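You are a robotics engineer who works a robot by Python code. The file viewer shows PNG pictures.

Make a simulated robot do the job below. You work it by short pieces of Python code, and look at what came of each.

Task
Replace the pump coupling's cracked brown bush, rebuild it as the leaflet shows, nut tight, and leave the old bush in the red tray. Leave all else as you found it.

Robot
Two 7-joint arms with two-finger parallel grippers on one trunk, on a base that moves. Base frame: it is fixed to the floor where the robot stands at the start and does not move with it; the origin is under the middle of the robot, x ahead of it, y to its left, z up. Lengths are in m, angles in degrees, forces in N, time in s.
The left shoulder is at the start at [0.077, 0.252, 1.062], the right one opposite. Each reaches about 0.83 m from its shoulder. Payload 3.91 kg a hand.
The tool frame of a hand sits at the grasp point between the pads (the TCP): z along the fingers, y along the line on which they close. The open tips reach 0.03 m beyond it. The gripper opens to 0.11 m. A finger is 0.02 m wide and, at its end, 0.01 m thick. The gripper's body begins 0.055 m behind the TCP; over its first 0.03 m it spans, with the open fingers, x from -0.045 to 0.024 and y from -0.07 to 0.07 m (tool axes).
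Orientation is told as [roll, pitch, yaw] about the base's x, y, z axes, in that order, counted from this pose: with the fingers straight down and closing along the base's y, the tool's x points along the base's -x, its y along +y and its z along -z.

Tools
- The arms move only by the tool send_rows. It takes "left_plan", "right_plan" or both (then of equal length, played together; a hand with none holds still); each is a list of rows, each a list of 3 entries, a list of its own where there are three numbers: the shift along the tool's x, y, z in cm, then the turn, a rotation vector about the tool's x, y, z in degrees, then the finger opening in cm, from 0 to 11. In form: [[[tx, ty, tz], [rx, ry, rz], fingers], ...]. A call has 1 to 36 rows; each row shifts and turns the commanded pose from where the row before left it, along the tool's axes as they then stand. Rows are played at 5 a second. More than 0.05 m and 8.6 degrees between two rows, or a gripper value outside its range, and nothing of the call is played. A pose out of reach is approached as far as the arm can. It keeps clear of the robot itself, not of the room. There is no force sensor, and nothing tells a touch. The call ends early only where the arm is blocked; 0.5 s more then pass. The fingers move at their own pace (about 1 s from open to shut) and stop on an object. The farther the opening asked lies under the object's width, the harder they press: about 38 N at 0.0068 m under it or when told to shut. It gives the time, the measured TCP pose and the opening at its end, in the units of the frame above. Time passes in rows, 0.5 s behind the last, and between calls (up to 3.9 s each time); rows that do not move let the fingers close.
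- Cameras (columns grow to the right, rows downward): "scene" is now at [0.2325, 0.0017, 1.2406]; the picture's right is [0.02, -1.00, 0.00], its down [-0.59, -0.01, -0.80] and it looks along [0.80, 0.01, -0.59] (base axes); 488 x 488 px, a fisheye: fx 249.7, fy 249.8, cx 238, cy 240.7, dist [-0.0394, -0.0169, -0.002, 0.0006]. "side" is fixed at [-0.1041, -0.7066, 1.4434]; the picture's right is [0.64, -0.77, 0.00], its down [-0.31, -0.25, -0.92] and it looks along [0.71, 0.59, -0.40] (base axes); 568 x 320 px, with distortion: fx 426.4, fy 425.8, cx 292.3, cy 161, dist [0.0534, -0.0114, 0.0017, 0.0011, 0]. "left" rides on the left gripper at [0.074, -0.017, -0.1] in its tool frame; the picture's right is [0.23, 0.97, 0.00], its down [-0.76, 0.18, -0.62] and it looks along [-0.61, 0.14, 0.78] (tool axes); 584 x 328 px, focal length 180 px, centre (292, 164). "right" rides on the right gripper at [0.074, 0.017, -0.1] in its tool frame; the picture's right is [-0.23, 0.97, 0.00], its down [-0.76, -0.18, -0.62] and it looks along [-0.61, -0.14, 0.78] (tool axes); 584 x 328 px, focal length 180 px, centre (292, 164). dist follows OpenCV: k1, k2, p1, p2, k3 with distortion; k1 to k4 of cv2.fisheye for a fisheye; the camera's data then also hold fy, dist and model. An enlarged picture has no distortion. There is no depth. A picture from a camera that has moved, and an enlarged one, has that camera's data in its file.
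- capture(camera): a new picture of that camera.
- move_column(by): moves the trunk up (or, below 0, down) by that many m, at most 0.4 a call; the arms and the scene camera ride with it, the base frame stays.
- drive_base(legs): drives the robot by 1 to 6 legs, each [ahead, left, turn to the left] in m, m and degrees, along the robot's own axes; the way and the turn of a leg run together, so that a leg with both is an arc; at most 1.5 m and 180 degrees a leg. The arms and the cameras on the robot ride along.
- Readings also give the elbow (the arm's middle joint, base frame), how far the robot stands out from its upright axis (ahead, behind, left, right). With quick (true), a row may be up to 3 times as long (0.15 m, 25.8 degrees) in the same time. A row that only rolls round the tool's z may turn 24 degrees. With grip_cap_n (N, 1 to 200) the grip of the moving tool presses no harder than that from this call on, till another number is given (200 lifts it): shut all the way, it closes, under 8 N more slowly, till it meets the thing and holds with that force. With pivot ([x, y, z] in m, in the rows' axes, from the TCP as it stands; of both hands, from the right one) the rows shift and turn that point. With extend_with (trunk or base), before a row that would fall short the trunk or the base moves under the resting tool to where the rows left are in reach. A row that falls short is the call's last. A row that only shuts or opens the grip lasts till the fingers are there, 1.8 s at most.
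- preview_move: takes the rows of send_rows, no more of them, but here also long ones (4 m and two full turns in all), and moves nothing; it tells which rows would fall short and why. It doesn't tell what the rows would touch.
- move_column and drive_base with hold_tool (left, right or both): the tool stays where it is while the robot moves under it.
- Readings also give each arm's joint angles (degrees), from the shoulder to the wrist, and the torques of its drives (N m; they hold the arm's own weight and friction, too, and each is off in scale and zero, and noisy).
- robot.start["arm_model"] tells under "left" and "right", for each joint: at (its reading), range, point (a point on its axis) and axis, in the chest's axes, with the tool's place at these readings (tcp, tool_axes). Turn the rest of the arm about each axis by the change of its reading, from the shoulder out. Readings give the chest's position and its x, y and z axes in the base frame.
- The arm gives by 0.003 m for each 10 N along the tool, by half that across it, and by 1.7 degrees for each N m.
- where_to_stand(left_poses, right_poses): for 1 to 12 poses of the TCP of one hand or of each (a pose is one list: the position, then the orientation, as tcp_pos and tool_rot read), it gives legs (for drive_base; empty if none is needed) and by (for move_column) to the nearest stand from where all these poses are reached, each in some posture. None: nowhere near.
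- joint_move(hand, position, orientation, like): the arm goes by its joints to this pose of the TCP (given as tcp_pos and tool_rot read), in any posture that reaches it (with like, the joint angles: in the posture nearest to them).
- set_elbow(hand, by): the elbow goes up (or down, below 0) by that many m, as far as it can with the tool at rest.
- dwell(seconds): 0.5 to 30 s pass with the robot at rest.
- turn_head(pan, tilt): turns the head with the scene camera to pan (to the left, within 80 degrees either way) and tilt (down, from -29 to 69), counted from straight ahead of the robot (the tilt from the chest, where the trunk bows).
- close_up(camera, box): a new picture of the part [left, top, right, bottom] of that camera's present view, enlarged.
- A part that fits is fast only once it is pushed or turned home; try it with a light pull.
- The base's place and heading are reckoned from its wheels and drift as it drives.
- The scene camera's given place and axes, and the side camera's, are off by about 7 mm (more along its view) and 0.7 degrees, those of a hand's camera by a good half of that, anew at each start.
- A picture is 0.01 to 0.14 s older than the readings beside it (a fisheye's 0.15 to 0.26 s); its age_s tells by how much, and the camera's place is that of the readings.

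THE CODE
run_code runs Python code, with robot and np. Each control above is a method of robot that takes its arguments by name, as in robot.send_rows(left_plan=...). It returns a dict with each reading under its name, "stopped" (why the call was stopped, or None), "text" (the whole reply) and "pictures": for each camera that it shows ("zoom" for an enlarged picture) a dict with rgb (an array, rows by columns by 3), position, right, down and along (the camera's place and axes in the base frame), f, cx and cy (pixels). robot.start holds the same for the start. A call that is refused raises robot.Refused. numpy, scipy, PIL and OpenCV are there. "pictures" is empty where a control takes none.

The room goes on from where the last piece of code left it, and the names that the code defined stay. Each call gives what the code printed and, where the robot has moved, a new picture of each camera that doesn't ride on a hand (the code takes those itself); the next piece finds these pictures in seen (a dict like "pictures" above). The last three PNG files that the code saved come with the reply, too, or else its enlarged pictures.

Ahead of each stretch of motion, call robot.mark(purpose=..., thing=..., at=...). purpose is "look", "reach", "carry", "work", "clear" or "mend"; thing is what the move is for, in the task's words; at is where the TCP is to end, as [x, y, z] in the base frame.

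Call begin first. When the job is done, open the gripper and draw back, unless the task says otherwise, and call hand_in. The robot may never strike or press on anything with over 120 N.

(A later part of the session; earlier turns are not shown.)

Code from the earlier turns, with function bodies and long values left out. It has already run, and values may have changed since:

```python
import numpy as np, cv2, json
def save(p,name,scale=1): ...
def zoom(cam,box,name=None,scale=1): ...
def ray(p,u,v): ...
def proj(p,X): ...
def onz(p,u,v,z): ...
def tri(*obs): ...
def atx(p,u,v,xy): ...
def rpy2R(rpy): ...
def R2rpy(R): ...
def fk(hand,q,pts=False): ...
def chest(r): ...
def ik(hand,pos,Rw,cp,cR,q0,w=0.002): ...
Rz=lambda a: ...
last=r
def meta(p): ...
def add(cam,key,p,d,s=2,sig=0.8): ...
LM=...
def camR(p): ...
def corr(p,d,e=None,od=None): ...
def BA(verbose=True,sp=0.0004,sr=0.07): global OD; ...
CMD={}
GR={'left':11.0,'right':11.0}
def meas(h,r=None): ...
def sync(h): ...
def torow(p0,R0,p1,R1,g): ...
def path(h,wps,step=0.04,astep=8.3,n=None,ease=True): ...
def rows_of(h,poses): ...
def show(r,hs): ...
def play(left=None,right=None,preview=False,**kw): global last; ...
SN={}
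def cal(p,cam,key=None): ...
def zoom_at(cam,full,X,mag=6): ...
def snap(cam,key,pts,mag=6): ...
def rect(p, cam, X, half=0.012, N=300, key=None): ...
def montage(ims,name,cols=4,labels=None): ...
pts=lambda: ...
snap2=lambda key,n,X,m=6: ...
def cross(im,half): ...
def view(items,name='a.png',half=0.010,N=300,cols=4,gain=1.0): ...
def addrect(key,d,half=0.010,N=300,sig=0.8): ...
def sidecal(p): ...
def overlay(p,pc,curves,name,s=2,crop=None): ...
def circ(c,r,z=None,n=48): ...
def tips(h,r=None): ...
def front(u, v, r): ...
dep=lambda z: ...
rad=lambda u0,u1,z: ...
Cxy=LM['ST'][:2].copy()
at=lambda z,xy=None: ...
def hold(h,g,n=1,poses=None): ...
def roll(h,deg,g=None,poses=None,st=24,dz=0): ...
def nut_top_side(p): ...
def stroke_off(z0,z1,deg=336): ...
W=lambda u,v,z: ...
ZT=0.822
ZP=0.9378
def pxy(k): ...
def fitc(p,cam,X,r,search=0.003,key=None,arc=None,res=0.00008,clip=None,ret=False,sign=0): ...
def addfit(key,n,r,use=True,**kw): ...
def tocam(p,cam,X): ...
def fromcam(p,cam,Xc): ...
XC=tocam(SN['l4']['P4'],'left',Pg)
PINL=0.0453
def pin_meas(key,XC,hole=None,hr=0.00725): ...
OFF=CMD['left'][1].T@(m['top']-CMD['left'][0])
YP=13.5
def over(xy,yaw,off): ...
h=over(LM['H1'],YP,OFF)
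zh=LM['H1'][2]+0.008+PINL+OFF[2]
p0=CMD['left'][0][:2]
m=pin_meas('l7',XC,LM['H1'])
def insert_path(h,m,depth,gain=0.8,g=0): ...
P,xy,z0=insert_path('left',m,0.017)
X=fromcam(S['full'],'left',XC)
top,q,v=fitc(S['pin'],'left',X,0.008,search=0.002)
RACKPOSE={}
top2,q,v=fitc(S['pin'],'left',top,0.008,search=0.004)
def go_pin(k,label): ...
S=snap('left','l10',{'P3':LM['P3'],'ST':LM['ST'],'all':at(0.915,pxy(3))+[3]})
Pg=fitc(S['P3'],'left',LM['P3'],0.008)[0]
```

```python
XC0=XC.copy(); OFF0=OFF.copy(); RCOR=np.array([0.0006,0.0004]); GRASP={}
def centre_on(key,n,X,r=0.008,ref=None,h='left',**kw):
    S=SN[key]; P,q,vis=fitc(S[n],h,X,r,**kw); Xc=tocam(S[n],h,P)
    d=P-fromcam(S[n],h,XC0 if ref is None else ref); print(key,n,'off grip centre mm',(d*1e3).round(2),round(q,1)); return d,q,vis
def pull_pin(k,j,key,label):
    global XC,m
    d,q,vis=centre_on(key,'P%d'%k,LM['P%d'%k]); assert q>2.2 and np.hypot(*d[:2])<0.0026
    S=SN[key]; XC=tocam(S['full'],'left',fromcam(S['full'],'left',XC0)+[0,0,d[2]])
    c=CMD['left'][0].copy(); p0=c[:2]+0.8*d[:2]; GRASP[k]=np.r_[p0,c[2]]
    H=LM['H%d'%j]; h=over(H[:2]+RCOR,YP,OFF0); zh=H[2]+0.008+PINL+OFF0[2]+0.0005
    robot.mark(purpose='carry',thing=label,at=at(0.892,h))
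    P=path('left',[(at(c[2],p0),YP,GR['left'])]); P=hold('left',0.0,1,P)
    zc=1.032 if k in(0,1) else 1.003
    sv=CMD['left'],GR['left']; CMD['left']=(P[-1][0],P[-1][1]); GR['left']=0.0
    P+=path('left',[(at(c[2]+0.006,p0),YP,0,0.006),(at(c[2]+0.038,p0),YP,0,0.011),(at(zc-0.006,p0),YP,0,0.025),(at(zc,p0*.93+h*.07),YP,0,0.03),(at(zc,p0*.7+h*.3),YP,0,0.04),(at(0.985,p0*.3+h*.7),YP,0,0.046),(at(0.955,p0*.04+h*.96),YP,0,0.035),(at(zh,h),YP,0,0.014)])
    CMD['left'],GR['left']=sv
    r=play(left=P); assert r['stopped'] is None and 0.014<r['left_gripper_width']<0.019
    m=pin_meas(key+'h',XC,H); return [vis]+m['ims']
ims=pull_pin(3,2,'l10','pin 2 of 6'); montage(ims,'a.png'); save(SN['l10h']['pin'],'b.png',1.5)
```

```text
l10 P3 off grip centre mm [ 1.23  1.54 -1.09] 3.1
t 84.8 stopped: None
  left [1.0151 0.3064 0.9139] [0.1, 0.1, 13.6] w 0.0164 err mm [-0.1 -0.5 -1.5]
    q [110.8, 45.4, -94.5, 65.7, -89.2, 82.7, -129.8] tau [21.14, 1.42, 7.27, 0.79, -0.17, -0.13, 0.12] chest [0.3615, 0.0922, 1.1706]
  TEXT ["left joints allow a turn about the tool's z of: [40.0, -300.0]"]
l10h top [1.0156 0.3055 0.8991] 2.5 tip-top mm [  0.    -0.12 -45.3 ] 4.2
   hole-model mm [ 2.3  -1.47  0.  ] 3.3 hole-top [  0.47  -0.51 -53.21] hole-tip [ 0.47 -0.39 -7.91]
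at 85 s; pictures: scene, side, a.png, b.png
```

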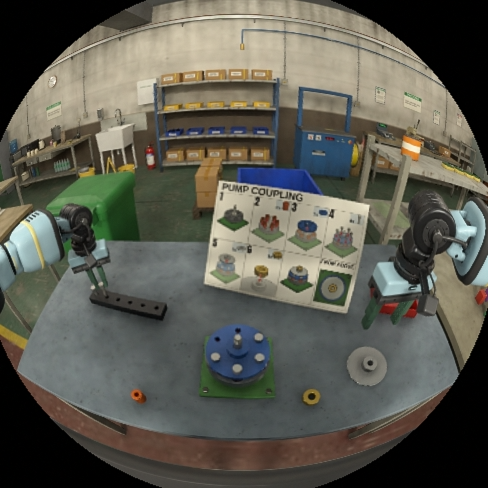

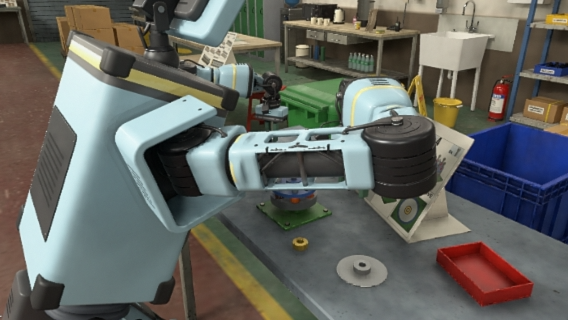

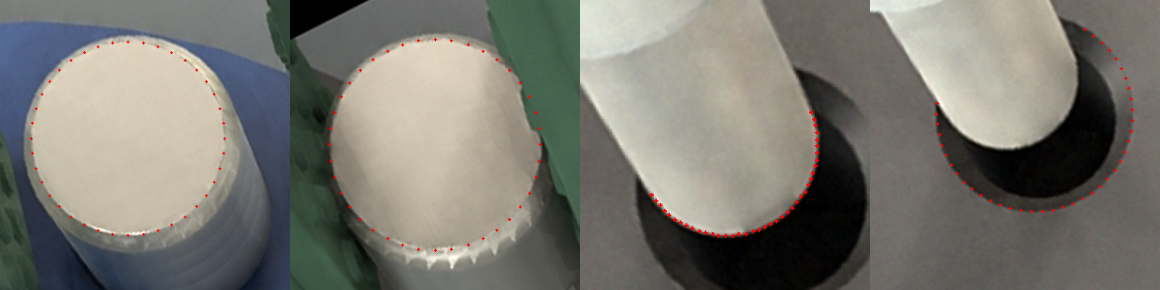

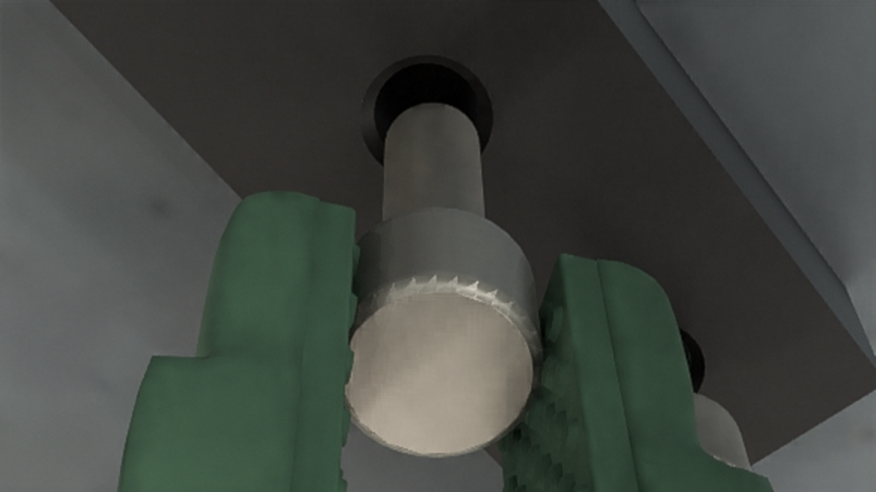

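```python
def pin_meas(key,XC,hole=None,hr=0.00725):
    S=snap('left',key,{}); f=S['full']; X=fromcam(f,'left',XC)
    S['pin']=zoom_at('left',f,X-[0,0,0.022]); 
    top,q1,v1=fitc(S['pin'],'left',X,0.008,search=0.002)
    d=cal(f,'left')['position']-top; a0=np.degrees(np.arctan2(d[1],d[0]))
    tip,q2,v2=fitc(S['pin'],'left',top-[0,0,PINL],0.005,search=0.002,arc=(a0-85,a0+85))
    print(key,'top',top,round(q1,1),'tip-top mm',((tip-top)*1e3).round(2),round(q2,1))
    S['hole']=zoom_at('left',f,hole)
    hc,q3,v3=fitc(S['hole'],'left',np.r_[tip[:2],hole[2]],hr,search=0.003,arc=(a0-125,a0+125))
    print('   hole-model mm',((hc-hole)*1e3).round(2),round(q3,1),'hole-tip',((hc-tip)*1e3).round(2))
    return dict(top=top,tip=tip,hole=hc,ims=[v1,v2,v3],q=(q1,q2,q3))
def rack_pin(j,label):
    assert np.hypot(*(m['hole']-m['tip'])[:2])<0.0025
    P,xy,z0=insert_path('left',m,0.0152)
    robot.mark(purpose='carry',thing=label,at=at(z0-0.0152,xy))
    r=play(left=P); assert r['stopped'] is None and abs(r['left_tcp_pos'][2]-CMD['left'][0][2])<0.0035
    robot.mark(purpose='clear',thing=label,at=at(z0-0.0152,xy))
    play(left=hold('left',2.7,1))
    S=snap('left','k%d'%j,{'pin':list(m['top']-[0,0,0.04])})
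    top2,q,v=fitc(S['pin'],'left',np.r_[m['hole'][:2],0.8762],0.008,search=0.003); print('  stands at',top2,round(q,1),'off grip centre',((top2-fromcam(S['full'],'left',XC))*1e3).round(1))
    RACKPOSE[j]=(CMD['left'][0].copy(),top2); return v
def next_pin(k,j,n):
    lab='pin %d of 6'%n; key='lp%d'%k
    go_pin(k,lab); snap('left',key,{'P%d'%k:LM['P%d'%k],'ST':LM['ST']})
    return pull_pin(k,j,key,lab)
v=rack_pin(2,'pin 2 of 6')
ims=next_pin(2,3,3); montage([v]+ims,'a.png',5); save(SN['lp2h']['pin'],'b.png',1.5)
```

```text
t 86.5 stopped: None
  left [1.0173 0.306  0.892 ] [0.1, 0.1, 13.6] w 0.0164 err mm [ 1.7 -0.6 -0.3]
    q [108.6, 44.6, -94.7, 64.5, -89.8, 80.5, -130.1] tau [19.52, 1.16, 6.68, 0.45, -0.1, -0.23, 0.06] chest [0.3612, 0.0921, 1.1706]
  TEXT ["left joints allow a turn about the tool's z of: [40.0, -300.0]"]
t 87.1 stopped: None
  left [1.0166 0.3054 0.8899] [0.1, 0.1, 13.6] w 0.0264 err mm [ 1.  -1.2 -2.4]
    q [108.5, 44.6, -94.8, 64.5, -89.9, 80.3, -130.1] tau [21.01, 1.35, 6.94, 0.98, -0.08, -0.09, 0.11] chest [0.3613, 0.0921, 1.1706]
  TEXT ["left joints allow a turn about the tool's z of: [40.0, -300.0]"]
  stands at [1.016  0.3047 0.8762] 3.6 off grip centre [0.3 0.1 0.6]
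t 91.1 stopped: None
  left [ 0.7565 -0.0639  0.9372] [0.1, 0.1, 13.6] w 0.0264 err mm [ 0.3 -1.5 -1.1]
    q [114.8, 6.7, -95.8, 89.2, -89.6, 84.2, -67.7] tau [19.85, 0.88, 7.94, 1.2, -0.14, -0.12, 0.17] chest [0.3633, 0.0921, 1.1688]
  TEXT ["left joints allow a turn about the tool's z of: [100.0, -240.0]"]
lp2 P2 off grip centre mm [ 1.15  0.88 -0.09] 3.2
t 96.4 stopped: None
  left [0.9985 0.2681 0.9164] [0.1, 0.1, 13.6] w 0.0165 err mm [-0.1 -0.2  1. ]
    q [111.0, 44.0, -94.2, 71.3, -90.2, 83.0, -122.8] tau [21.77, 1.27, 7.56, 1.25, -0.14, -0.02, 0.17] chest [0.3606, 0.0917, 1.1692]
  TEXT ["left joints allow a turn about the tool's z of: [40.0, -290.0]"]
lp2h top [0.9969 0.268  0.9007] 2.4 tip-top mm [  0.     0.14 -45.3 ] 4.3
   hole-model mm [ 0.65 -0.74  0.  ] 2.9 hole-tip [ 0.84 -0.98 -9.49]
at 96 s; pictures: scene, side, a.png, b.png
```

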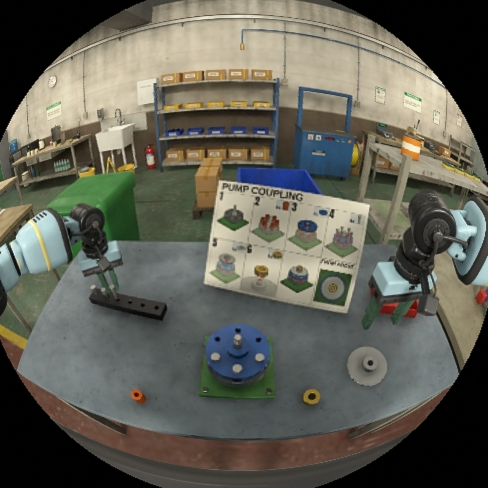

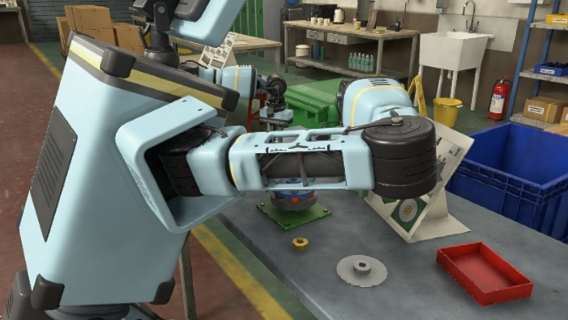

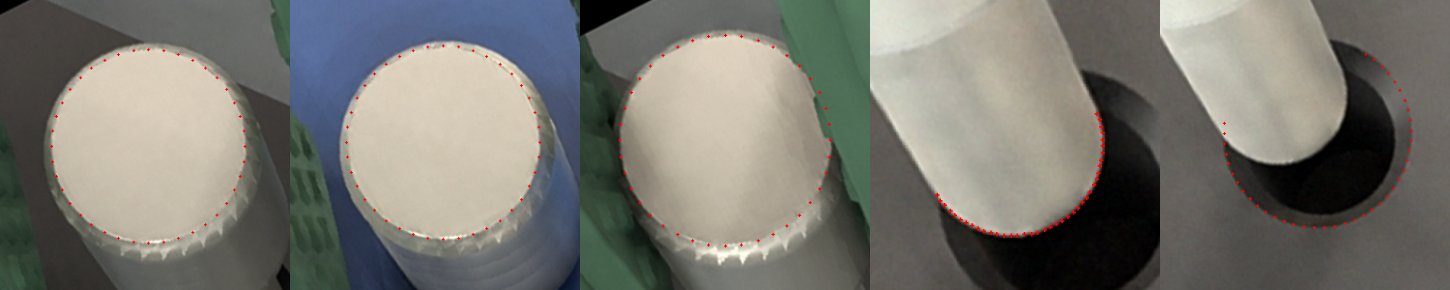

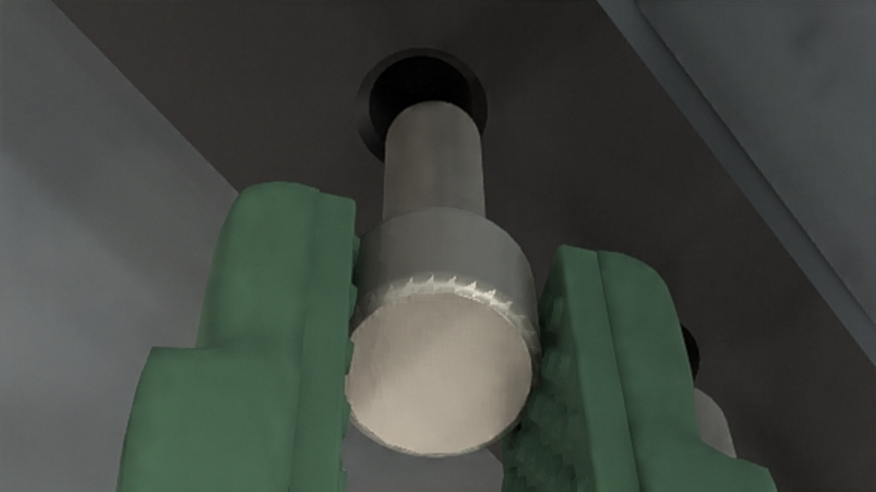

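```python
RCOR=np.array([0.0009,-0.0001])
v=rack_pin(3,'pin 3 of 6')
ims=next_pin(1,4,4); montage([v]+ims,'a.png',5); save(SN['lp1h']['pin'],'b.png',1.5)
```

```text
t 98.0 stopped: None
  left [1.0008 0.2664 0.8915] [0.1, 0.1, 13.6] w 0.0165 err mm [ 1.6 -1.1  0.8]
    q [108.6, 43.1, -94.5, 69.7, -91.0, 80.7, -123.3] tau [19.83, 0.84, 6.85, 0.74, -0.18, -0.29, 0.07] chest [0.3605, 0.0917, 1.1692]
  TEXT ["left joints allow a turn about the tool's z of: [40.0, -290.0]"]
t 98.7 stopped: None
  left [0.9999 0.2666 0.8903] [0.1, 0.1, 13.6] w 0.0263 err mm [ 0.7 -0.9 -0.4]
    q [108.5, 43.1, -94.5, 69.7, -91.0, 80.6, -123.3] tau [20.47, 1.5, 7.23, 0.96, -0.14, -0.16, 0.11] chest [0.3605, 0.0916, 1.1691]
  TEXT ["left joints allow a turn about the tool's z of: [40.0, -290.0]"]
  stands at [0.9989 0.2657 0.8762] 3.8 off grip centre [0.4 0.2 0.8]
t 102.8 stopped: None
  left [ 0.7102 -0.0471  0.9385] [0.1, 0.1, 13.6] w 0.0263 err mm [0.2 1.6 0.2]
    q [114.6, 8.1, -96.2, 99.5, -90.6, 83.9, -58.8] tau [18.4, 1.15, 7.88, 0.82, -0.18, -0.16, 0.07] chest [0.3612, 0.0917, 1.1703]
  TEXT ["left joints allow a turn about the tool's z of: [110.0, -230.0]"]
lp1 P1 off grip centre mm [ 1.71  0.09 -1.58] 3.2
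t 108.1 stopped: None
  left [0.9823 0.229  0.9153] [0.1, 0.1, 13.6] w 0.0165 err mm [ 0.1 -0.2 -0.1]
    q [110.2, 41.4, -93.2, 74.7, -91.4, 83.6, -116.7] tau [21.04, 1.47, 7.79, 1.28, -0.14, -0.12, 0.13] chest [0.3615, 0.0918, 1.1698]
  TEXT ["left joints allow a turn about the tool's z of: [50.0, -290.0]"]
lp1h top [0.9815 0.2296 0.8997] 2.4 tip-top mm [ -0.18  -0.14 -45.3 ] 4.2
   hole-model mm [ 0.62 -0.72  0.  ] 2.8 hole-tip [-0.26 -0.86 -8.53]
at 108 s; pictures: scene, side, a.png, b.png
```

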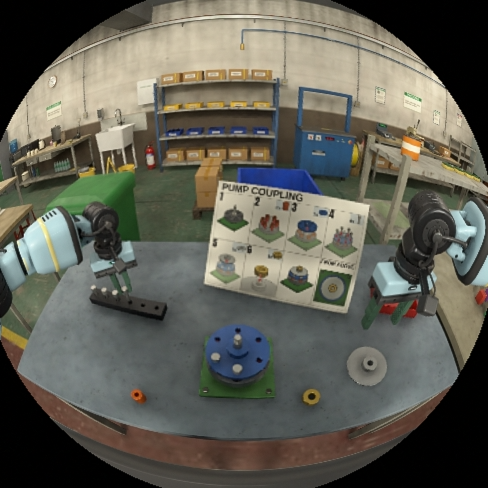

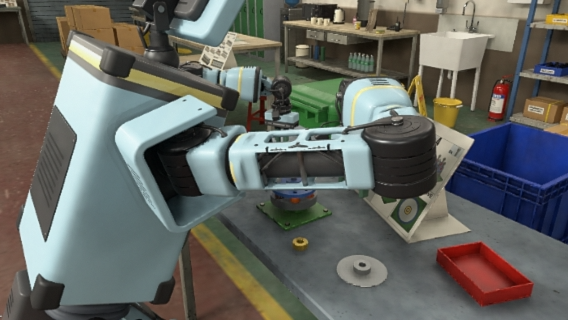

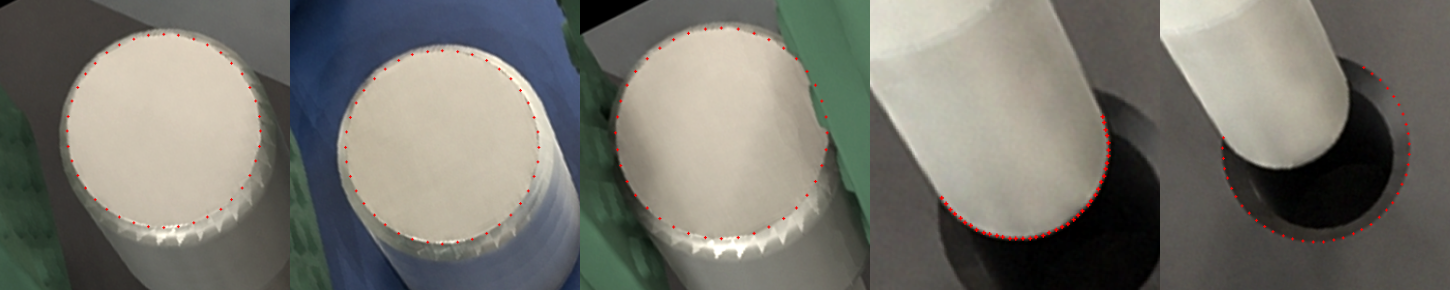

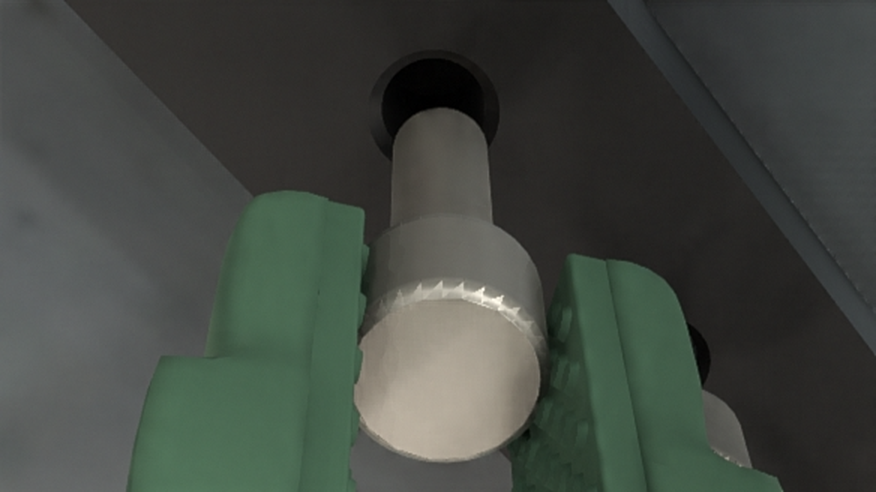

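```python
GB=np.array([0.001,0.0006])
def pxy(k): return LM['P%d'%k][:2]+GB
RCOR=np.array([0.0008,-0.0005])
v=rack_pin(4,'pin 4 of 6')
ims=next_pin(0,5,5); montage([v]+ims,'a.png',5); save(SN['lp0h']['pin'],'b.png',1.5)
```

```text
t 109.7 stopped: None
  left [0.982  0.2276 0.8919] [0.1, 0.1, 13.6] w 0.0165 err mm [ 0.  -0.9  0.2]
    q [108.0, 40.8, -93.6, 73.7, -92.4, 81.3, -116.9] tau [20.72, 0.75, 6.88, 1.08, -0.08, -0.05, 0.08] chest [0.3613, 0.0918, 1.1699]
  TEXT ["left joints allow a turn about the tool's z of: [50.0, -290.0]"]
t 110.2 stopped: None
  left [0.9818 0.2282 0.8915] [0.1, 0.1, 13.6] w 0.0266 err mm [-0.2 -0.3 -0.2]
    q [107.9, 40.8, -93.6, 73.7, -92.5, 81.2, -116.9] tau [21.14, 1.12, 7.5, 1.21, -0.06, -0.07, 0.11] chest [0.3614, 0.0917, 1.1698]
  TEXT ["left joints allow a turn about the tool's z of: [50.0, -290.0]"]
  stands at [0.9817 0.2284 0.8762] 3.2 off grip centre [1.3 0.5 0.7]
t 113.8 stopped: None
  left [ 0.6996 -0.0005  0.938 ] [0.1, 0.1, 13.6] w 0.0266 err mm [-0.1  0.8 -0.3]
    q [113.7, 15.6, -95.4, 110.1, -92.3, 85.0, -55.5] tau [17.97, 0.17, 7.8, 1.05, -0.12, -0.12, 0.08] chest [0.3614, 0.0917, 1.1699]
  TEXT ["left joints allow a turn about the tool's z of: [110.0, -230.0]"]
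lp0 P0 off grip centre mm [ 1.06  0.13 -2.15] 2.9
t 118.7 stopped: None
  left [0.9653 0.1903 0.9162] [0.1, 0.1, 13.6] w 0.0163 err mm [-0.2  0.1  0.8]
    q [109.6, 38.3, -92.4, 77.3, -92.3, 84.1, -110.9] tau [21.91, 0.41, 8.04, 0.97, -0.04, 0.04, 0.08] chest [0.3613, 0.0918, 1.1702]
  TEXT ["left joints allow a turn about the tool's z of: [60.0, -280.0]"]
lp0h top [0.9644 0.1914 0.8985] 2.4 tip-top mm [ -0.22  -0.26 -45.3 ] 3.9
   hole-model mm [ 0.74 -0.32  0.  ] 2.7 hole-tip [ 0.38 -0.68 -7.31]
at 119 s; pictures: scene, side, a.png, b.png
```

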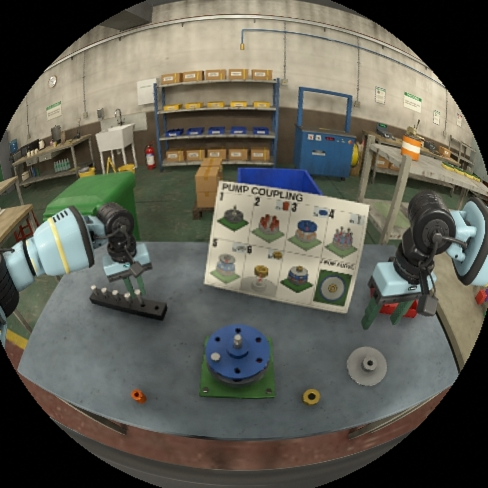

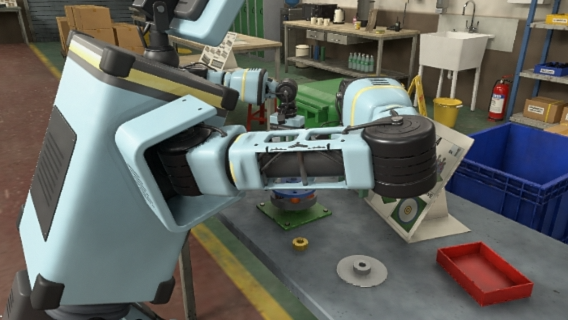

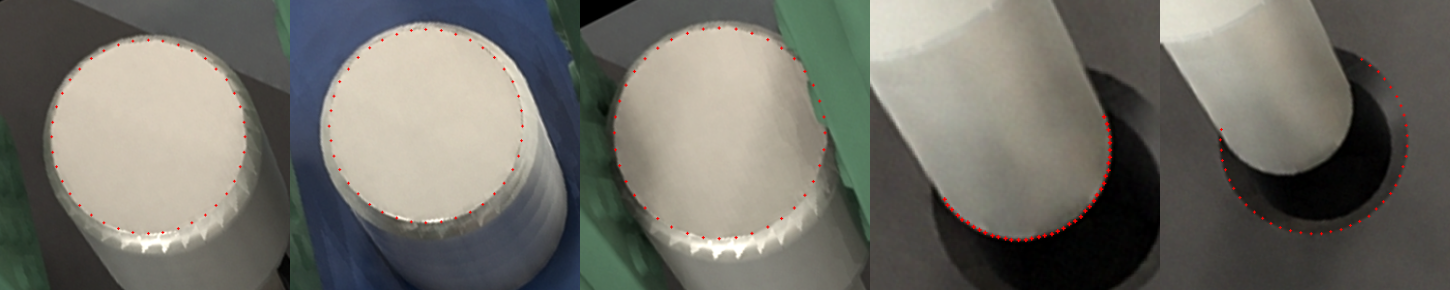

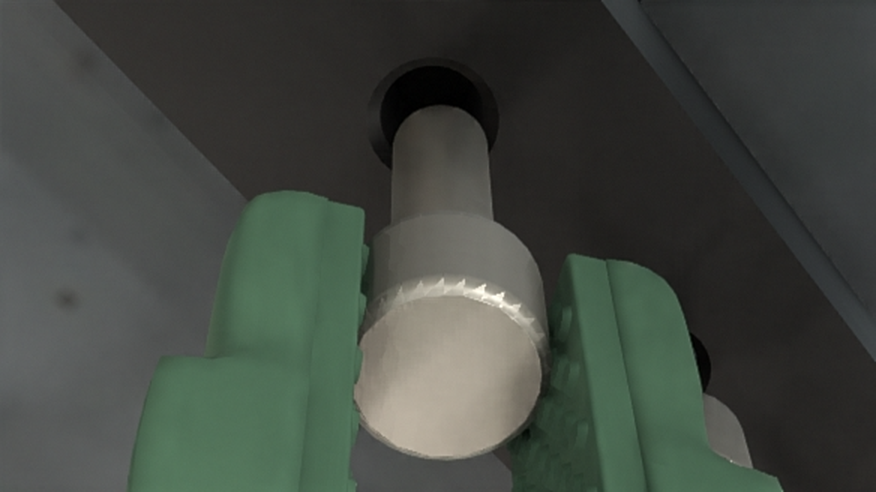

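```python
v=rack_pin(5,'pin 5 of 6')
ims=next_pin(5,6,6); montage([v]+ims,'a.png',5); save(SN['lp5h']['pin'],'b.png',1.5)
A9=zoom('scene',[200,305,280,385],'c.png',2)
```

```text
t 120.1 stopped: None
  left [0.9656 0.1901 0.8939] [0.2, 0.1, 13.6] w 0.0163 err mm [-0.2  0.4  1. ]
    q [107.6, 37.6, -92.9, 76.2, -93.4, 82.1, -111.2] tau [21.88, 1.06, 7.69, 1.12, -0.14, -0.17, 0.13] chest [0.3613, 0.0918, 1.1702]
  TEXT ["left joints allow a turn about the tool's z of: [60.0, -280.0]"]
t 120.7 stopped: None
  left [0.9657 0.19   0.894 ] [0.2, 0.1, 13.6] w 0.0264 err mm [-0.1  0.3  1.1]
    q [107.6, 37.6, -92.9, 76.2, -93.5, 82.0, -111.2] tau [21.3, 1.0, 7.62, 1.27, -0.06, -0.03, 0.13] chest [0.3613, 0.0918, 1.1702]
  TEXT ["left joints allow a turn about the tool's z of: [60.0, -280.0]"]
  stands at [0.9652 0.1901 0.8762] 3.2 off grip centre [ 0.9  0.3 -0.7]
t 123.6 stopped: None
  left [0.7342 0.0324 0.9386] [0.2, 0.1, 13.6] w 0.0264 err mm [-0.5  0.5  0.3]
    q [112.7, 22.6, -93.8, 110.8, -92.9, 86.4, -61.9] tau [18.91, 0.79, 8.0, 1.16, -0.13, -0.12, 0.06] chest [0.3613, 0.0914, 1.1699]
  TEXT ["left joints allow a turn about the tool's z of: [110.0, -230.0]"]
lp5 P5 off grip centre mm [ 0.92 -0.07 -2.97] 3.7
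t 128.0 stopped: None
  left [0.9491 0.1518 0.9167] [0.1, 0.1, 13.6] w 0.0165 err mm [0.3 0.2 1.3]
    q [108.9, 34.3, -91.7, 78.3, -93.2, 84.6, -105.9] tau [21.74, 1.3, 7.76, 1.53, -0.09, -0.12, 0.11] chest [0.3608, 0.0918, 1.171]
  TEXT ["left joints allow a turn about the tool's z of: [60.0, -280.0]"]
lp5h top [0.9493 0.1519 0.8966] 2.3 tip-top mm [ -0.24  -0.02 -45.3 ] 4.1
   hole-model mm [ 1.46 -0.42  0.  ] 2.9 hole-tip [-0.44 -0.16 -5.43]
at 128 s; pictures: scene, side, a.png, b.png, c.png
```

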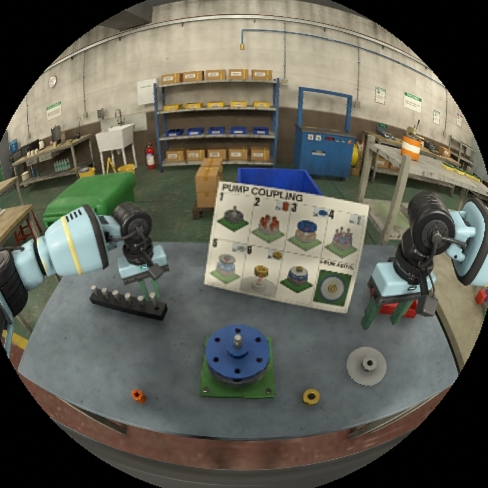

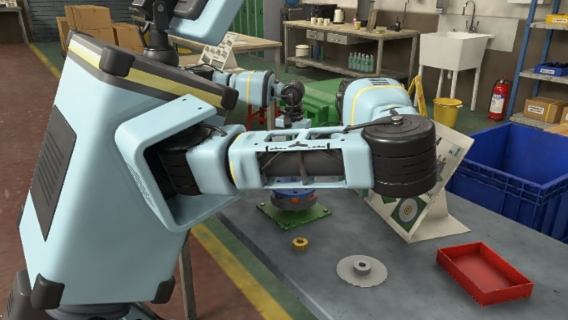

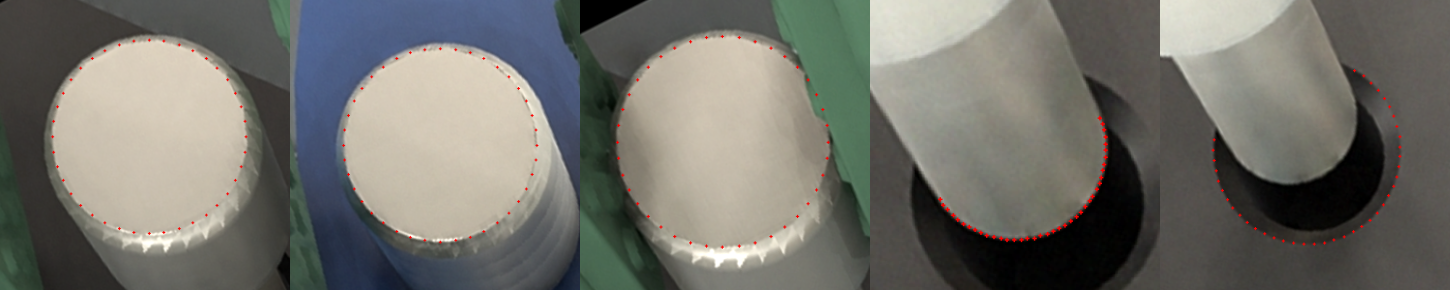

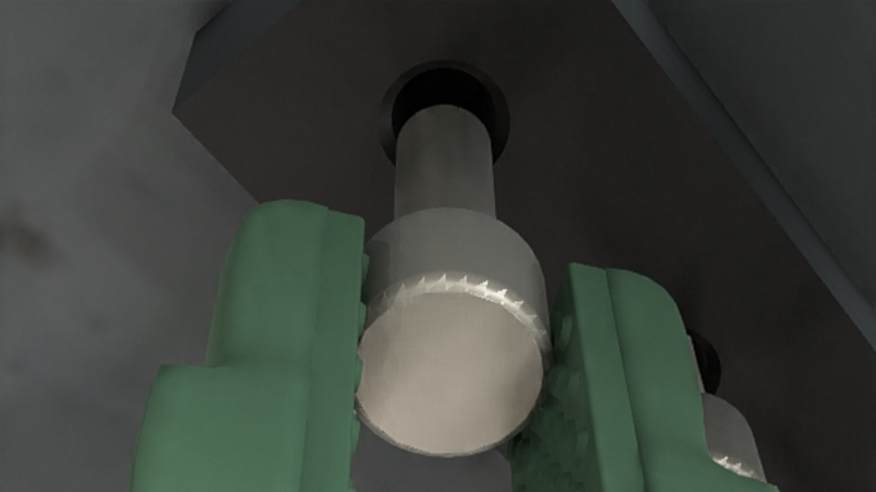

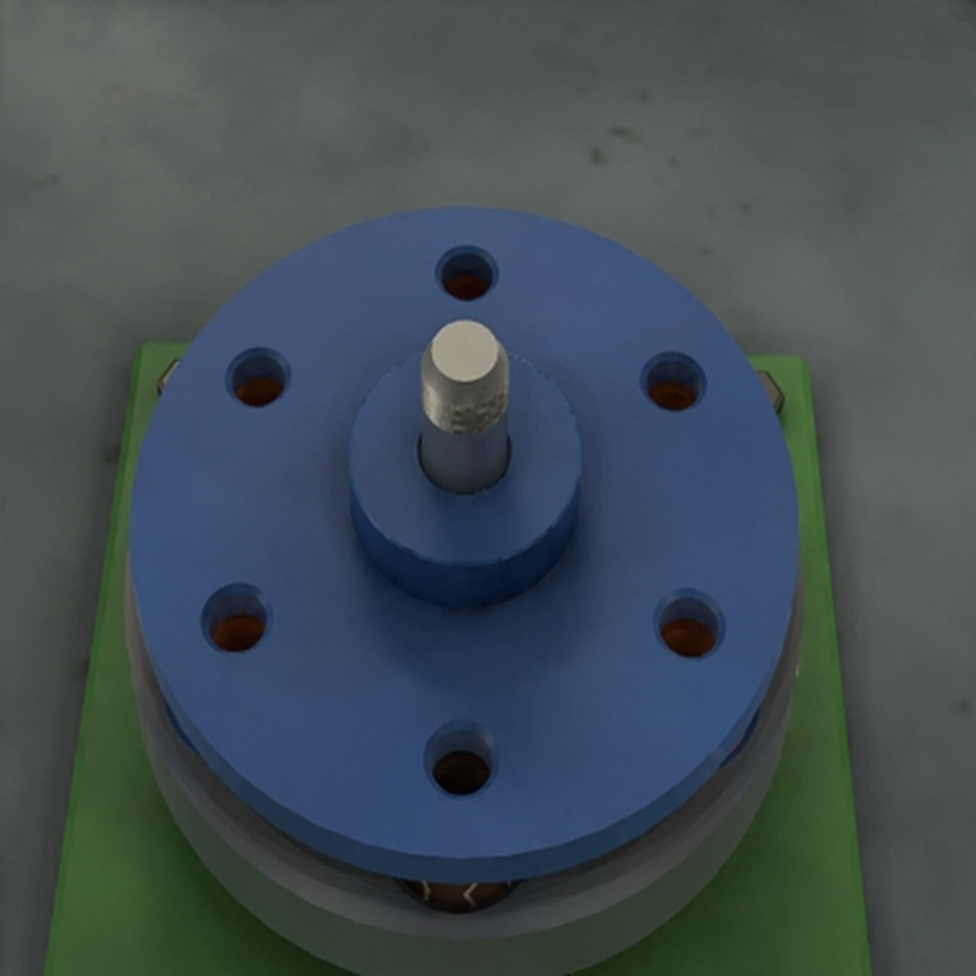

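```python
v=rack_pin(6,'pin 6 of 6')
nb=LM['NB'][:2]
for yw in(-16,20):
    P=path('right',[(at(1.0,pxy(0)),yw,4.0),(at(0.97,nb),yw,4.0),(at(0.865,nb),yw,4.0)]); play(right=P,preview=True)
cpn,cRn=chest(last); q=np.array(last['right_joint angles'])
for w in ((at(0.93,pxy(0)),-16),(at(0.97,nb),-16),(at(0.865,nb),-16)):
    q,e=ik('right',np.array(w[0]),rpy2R([0,0,w[1]]),cpn,cRn,q); print(q.round(0),e,(cpn+cRn@fk('right',q,True)[2][3]).round(2))
T2=zoom('scene',[360,268,430,330],'a.png',2)
A10=zoom('scene',[84,265,174,340],'b.png',2)
```

```text
t 129.6 stopped: None
  left [0.9498 0.1524 0.8946] [0.2, 0.1, 13.6] w 0.0165 err mm [ 1.3  0.9 -0.2]
    q [108.8, 34.0, -94.3, 78.1, -93.0, 81.9, -105.8] tau [21.42, 0.63, 7.62, 1.26, -0.18, -0.16, 0.11] chest [0.3614, 0.0919, 1.1692]
  TEXT ["left joints allow a turn about the tool's z of: [60.0, -280.0]"]
t 130.1 stopped: None
  left [0.9498 0.1524 0.8946] [0.2, 0.1, 13.6] w 0.0266 err mm [ 1.3  0.9 -0.2]
    q [108.8, 34.0, -94.3, 78.0, -93.0, 81.9, -105.8] tau [21.58, 0.89, 7.48, 1.14, -0.06, -0.06, 0.1] chest [0.3613, 0.0919, 1.1692]
  TEXT ["left joints allow a turn about the tool's z of: [60.0, -280.0]"]
  stands at [0.9455 0.1516 0.8762] 4.2 off grip centre [-0.5  0.1 -0.3]
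16 rows: right hand would fall short: row 12, 13 (row 12: the arm would meet the robot's body; short by 0.012 m and 0.0 degrees; no clear posture reaches the last pose from here; it does with the base 0.071 m ahead and 0.071 to the left; it does with the tool turned by [13.0, 7.0, 0.0] degrees about the base axes; with extend_with the robot looks for a place from which the rows are in reach)
16 rows: right hand would fall short: row 12, 13 (row 12: the arm would meet the robot's body; short by 0.011 m and 0.0 degrees; no clear posture reaches the last pose from here; it does with the base 0.071 m ahead and 0.071 to the left; it does with the tool turned by [14.0, 5.0, 0.0] degrees about the base axes; with extend_with the robot looks for a place from which the rows are in reach)
[ 117.   13. -100.  109.  -90.   80.  -85.] 0.0007214270682966316 [ 0.61 -0.29  1.17]
[115. -23. -90.  77. -90.  89. -81.] 0.02732609176795697 [ 0.64 -0.09  1.16]
[  97.  -23.  -93.   73. -107.   89.  -84.] 0.007331956759562148 [ 0.62 -0.08  1.07]
at 130 s; pictures: scene, side, a.png, b.png
```

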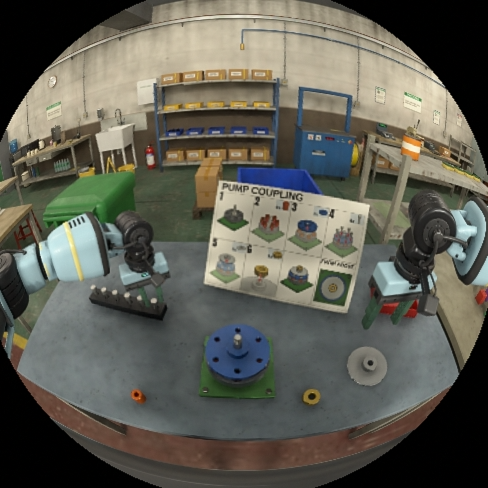

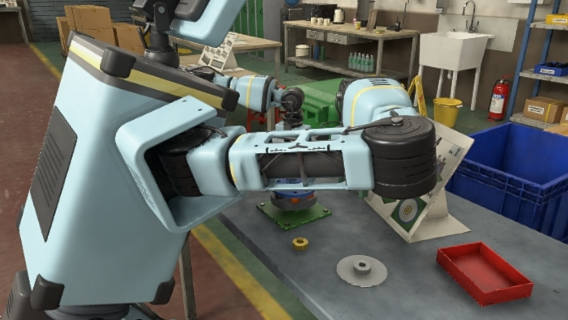

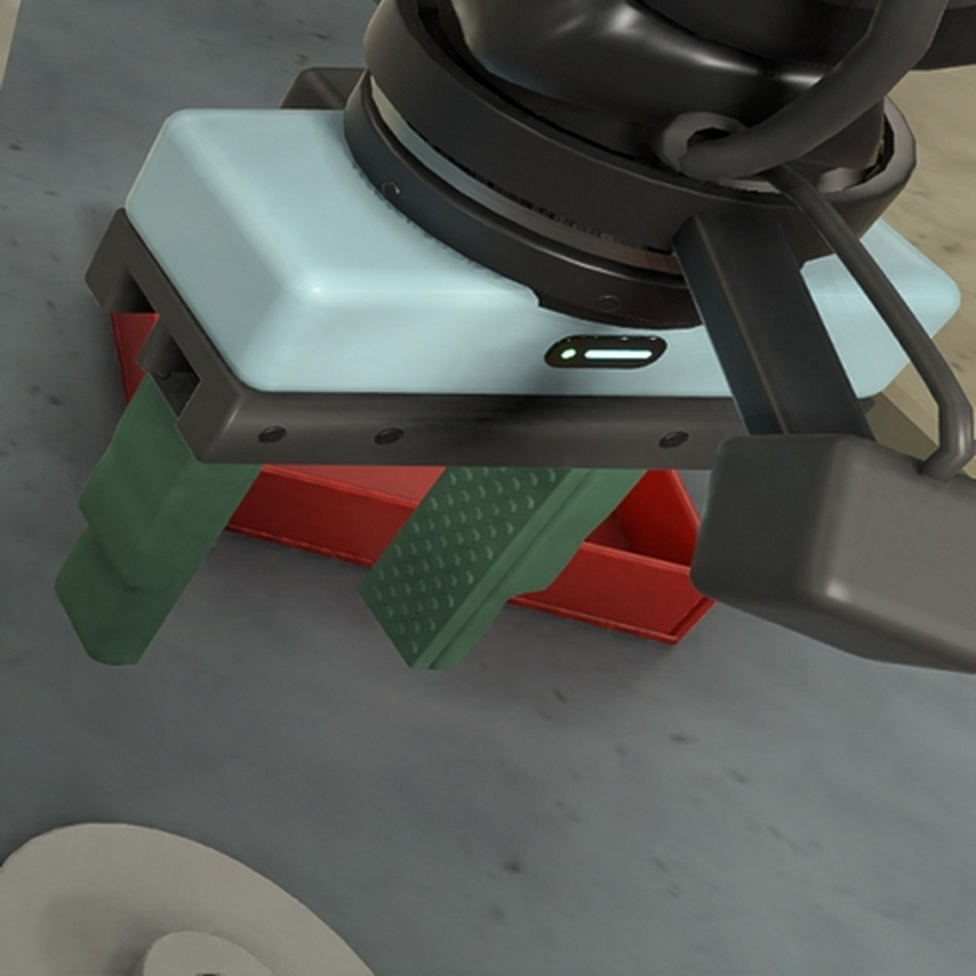

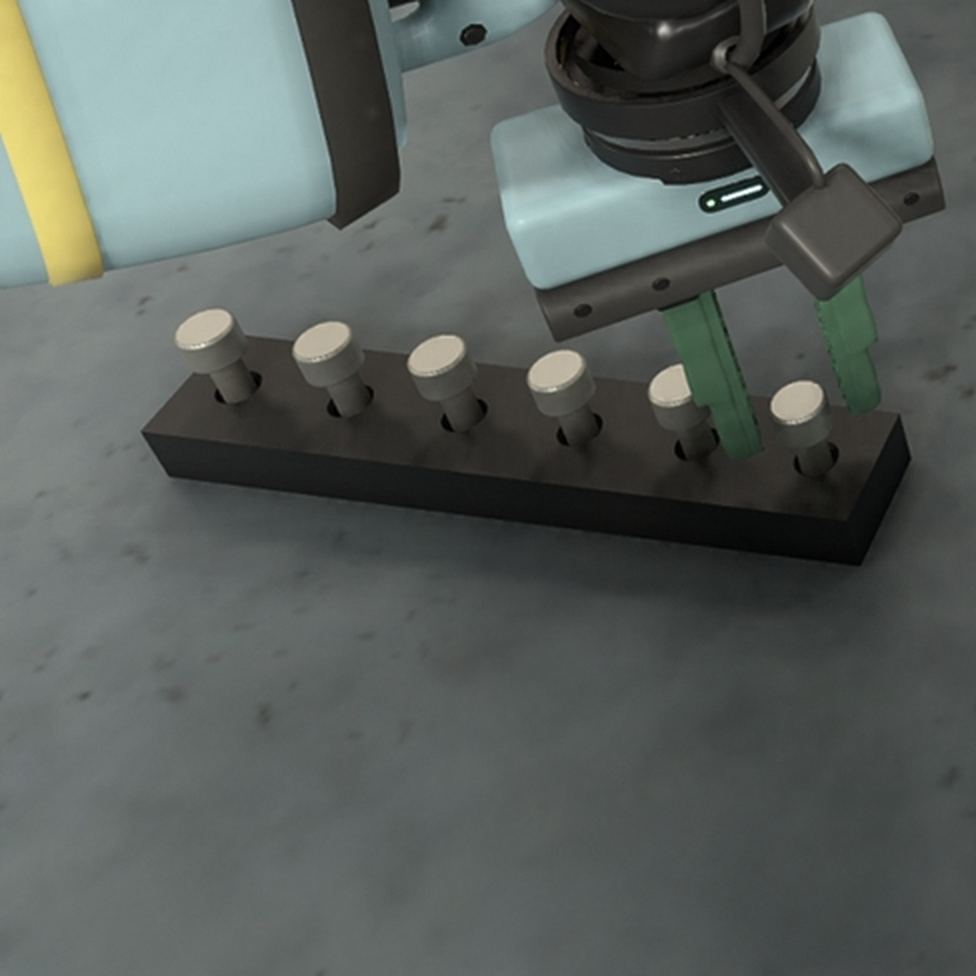

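```python
ZF=0.939
p0=CMD['left'][0].copy(); ZNB=0.869
PL=path('left',[(at(p0[2]+0.012,p0[:2]),YP,2.7,0.012),(at(0.935,p0[:2]*.97+nb*.03),11,2.7,0.03),(at(0.95,p0[:2]*.6+nb*.4),0,3.6,0.04),(at(0.925,p0[:2]*.1+nb*.9),-14,4.0,0.04),(at(0.90,nb),-16.5,4.0,0.02),(at(ZNB,nb),-16.5,4.0,0.011)])
w0=CMD['right'][0][:2]
PR=path('right',[(at(1.025,w0*.9+Cxy*.1),-16,5.8,0.02),(at(1.01,w0*.12+Cxy*.88),-16,5.8,0.035),(at(0.99),-16.5,5.8,0.02),(at(0.96),-16.5,5.8,0.015),(at(ZF),-16.5,5.8,0.008)])
print(len(PL),len(PR)); play(left=PL,right=PR,preview=True)
robot.mark(purpose='reach',thing='blue flange (right hand) and new bush (left hand)',at=at(ZF))
play(left=PL,right=PR)
FH={k:np.r_[LM['P%d'%k][:2],0.9084] for k in range(6)}
snap('right','r20',{'ST':LM['ST'],'all':at(0.915)+[2.5]}|{'F%d'%k:FH[k] for k in FH})
snap('left','l20',{'NB':LM['NB'],'all':list(LM['NB'])+[3]})
save(SN['r20']['all'],'a.png',1.5); save(SN['l20']['all'],'b.png',1.5)
ims=[addfit('r20','ST',0.006,False),addfit('l20','NB',0.0074,False)]
for k in FH:
    if 'F%d'%k in SN['r20']:
        P,q,vis=fitc(SN['r20']['F%d'%k],'right',FH[k],0.0065); ims.append(vis); print(k,((P-FH[k])*1e3).round(2),round(q,1))
montage(ims,'c.png')
```

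```text
14 15
15 rows: every row is in reach
t 133.5 stopped: None
  left [0.7001 0.2156 0.8688] [0.3, 0.1, -16.6] w 0.0402 err mm [-0.5  0.  -0.2]
    q [104.0, 55.7, -100.6, 136.8, -108.2, 81.5, -97.3] tau [12.76, 2.28, 6.07, 2.89, -0.13, -0.16, 0.09] chest [0.3618, 0.0908, 1.1663]
  right [ 0.7441 -0.0165  0.9402] [-0.3, -0.1, -16.7] w 0.0577 err mm [-0.8 -1.1  1.2]
    q [121.0, 12.4, -101.9, 100.0, -85.7, 78.7, -93.1] tau [17.3, 0.48, 9.1, 1.54, 0.15, 0.18, 0.23] chest [0.3618, 0.0908, 1.1663]
  TEXT ["left joints allow a turn about the tool's z of: [80.0, -270.0]", "right joints allow a turn about the tool's z of: [290.0, -70.0]"]
r20 ST [0.76 0.28 0.  ] 4.2
l20 NB [1.02 0.94 0.  ] 2.95
0 [ 1.22 -0.37  0.  ] 2.0
1 [ 1.62 -0.35  0.  ] 2.4
2 [-0.25  0.15  0.  ] 1.5
3 [1.   0.84 0.  ] 2.1
4 [ 0.56 -2.85  0.  ] 1.4
5 [ 0.6  -0.25  0.  ] 2.4
at 134 s; pictures: scene, side, a.png, b.png, c.png
```

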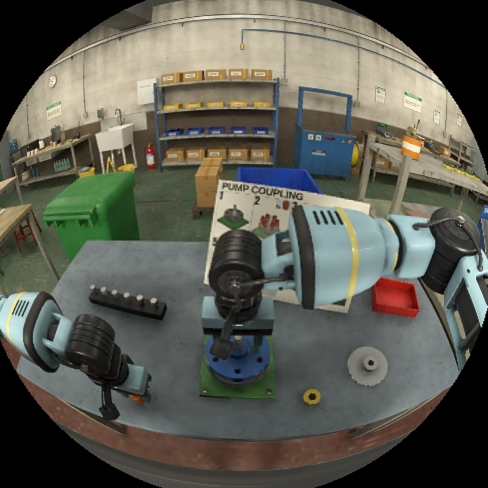

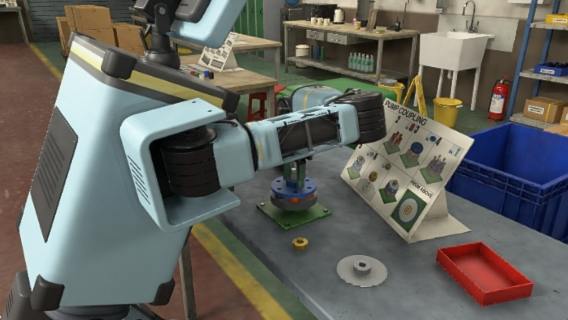

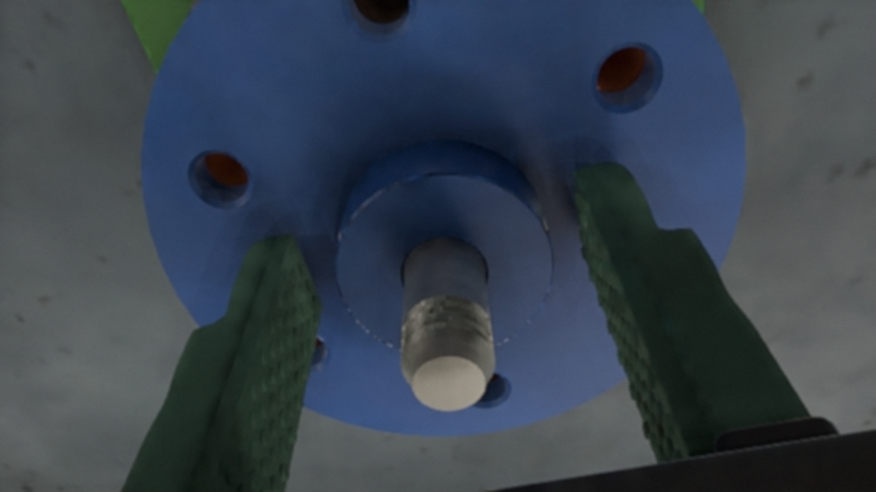

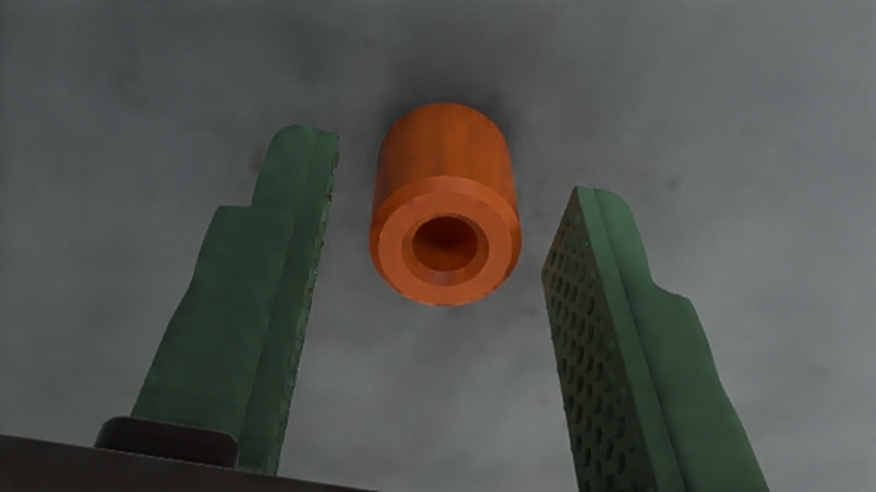

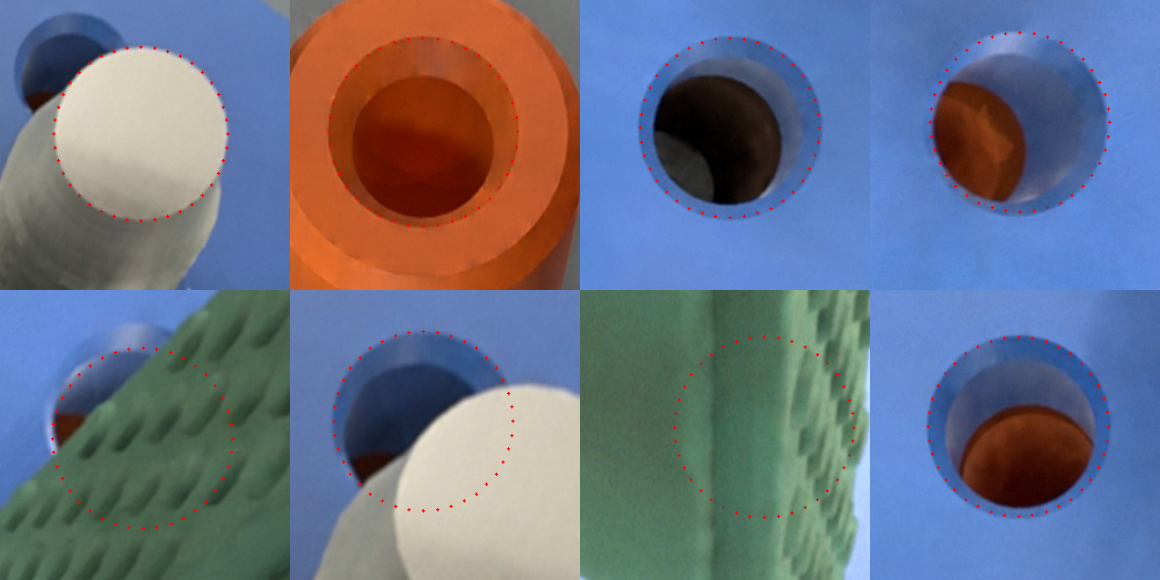

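```python
FLG=W(0.745,0.012,ZT)[:2]; fl=np.array(FLG)
robot.mark(purpose='carry',thing='blue flange',at=at(0.863,FLG))
c=CMD['right'][0].copy(); FLPOSE=c.copy()
play(right=hold('right',0.0,1))
snap('right','r21',{'ST':LM['ST'],'all':at(0.915)+[2.5]}|{'F%d'%k:FH[k] for k in(0,1,5,3)}); ZFG=last['right_tcp_pos'][2]
play(right=path('right',[(at(ZF+0.008),-16.5,0,0.004),(at(ZF+0.06),-16.5,0,0.011),(at(ZF+0.078),-16.5,0,0.018)]))
a=zoom('side',[255,135,335,205],'a.png',2)
snap('right','r22',{'all':at(0.993)+[2.5]}|{'F%d'%k:FH[k]+[0,0,.078] for k in(0,1,5,3)})
montage([np.asarray(SN[k]['all']['rgb']) for k in('r21','r22')],'b.png',2)
A11=zoom('scene',[200,305,280,385],'c.png',2)
```

```text
t 134.6 stopped: None
  right [ 0.7441 -0.0163  0.9403] [-0.3, -0.2, -16.7] w 0.0435 err mm [-0.8 -0.9  1.3]
    q [121.0, 12.3, -101.9, 100.0, -85.7, 78.8, -93.0] tau [17.42, 0.9, 9.17, 1.47, 0.18, 0.15, 0.23] chest [0.3618, 0.0909, 1.1663]
  TEXT ["right joints allow a turn about the tool's z of: [290.0, -70.0]"]
t 136.6 stopped: None
  right [ 0.7438 -0.0163  1.0174] [-0.3, -0.1, -16.7] w 0.0435 err mm [-1.1 -0.9  0.4]
    q [127.0, 13.1, -95.6, 99.5, -78.5, 85.6, -94.3] tau [19.02, 1.4, 10.3, 0.48, 0.21, 0.15, 0.2] chest [0.3618, 0.0909, 1.1663]
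  TEXT ["right joints allow a turn about the tool's z of: [290.0, -70.0]"]
at 137 s; pictures: scene, side, a.png, b.png, c.png
```

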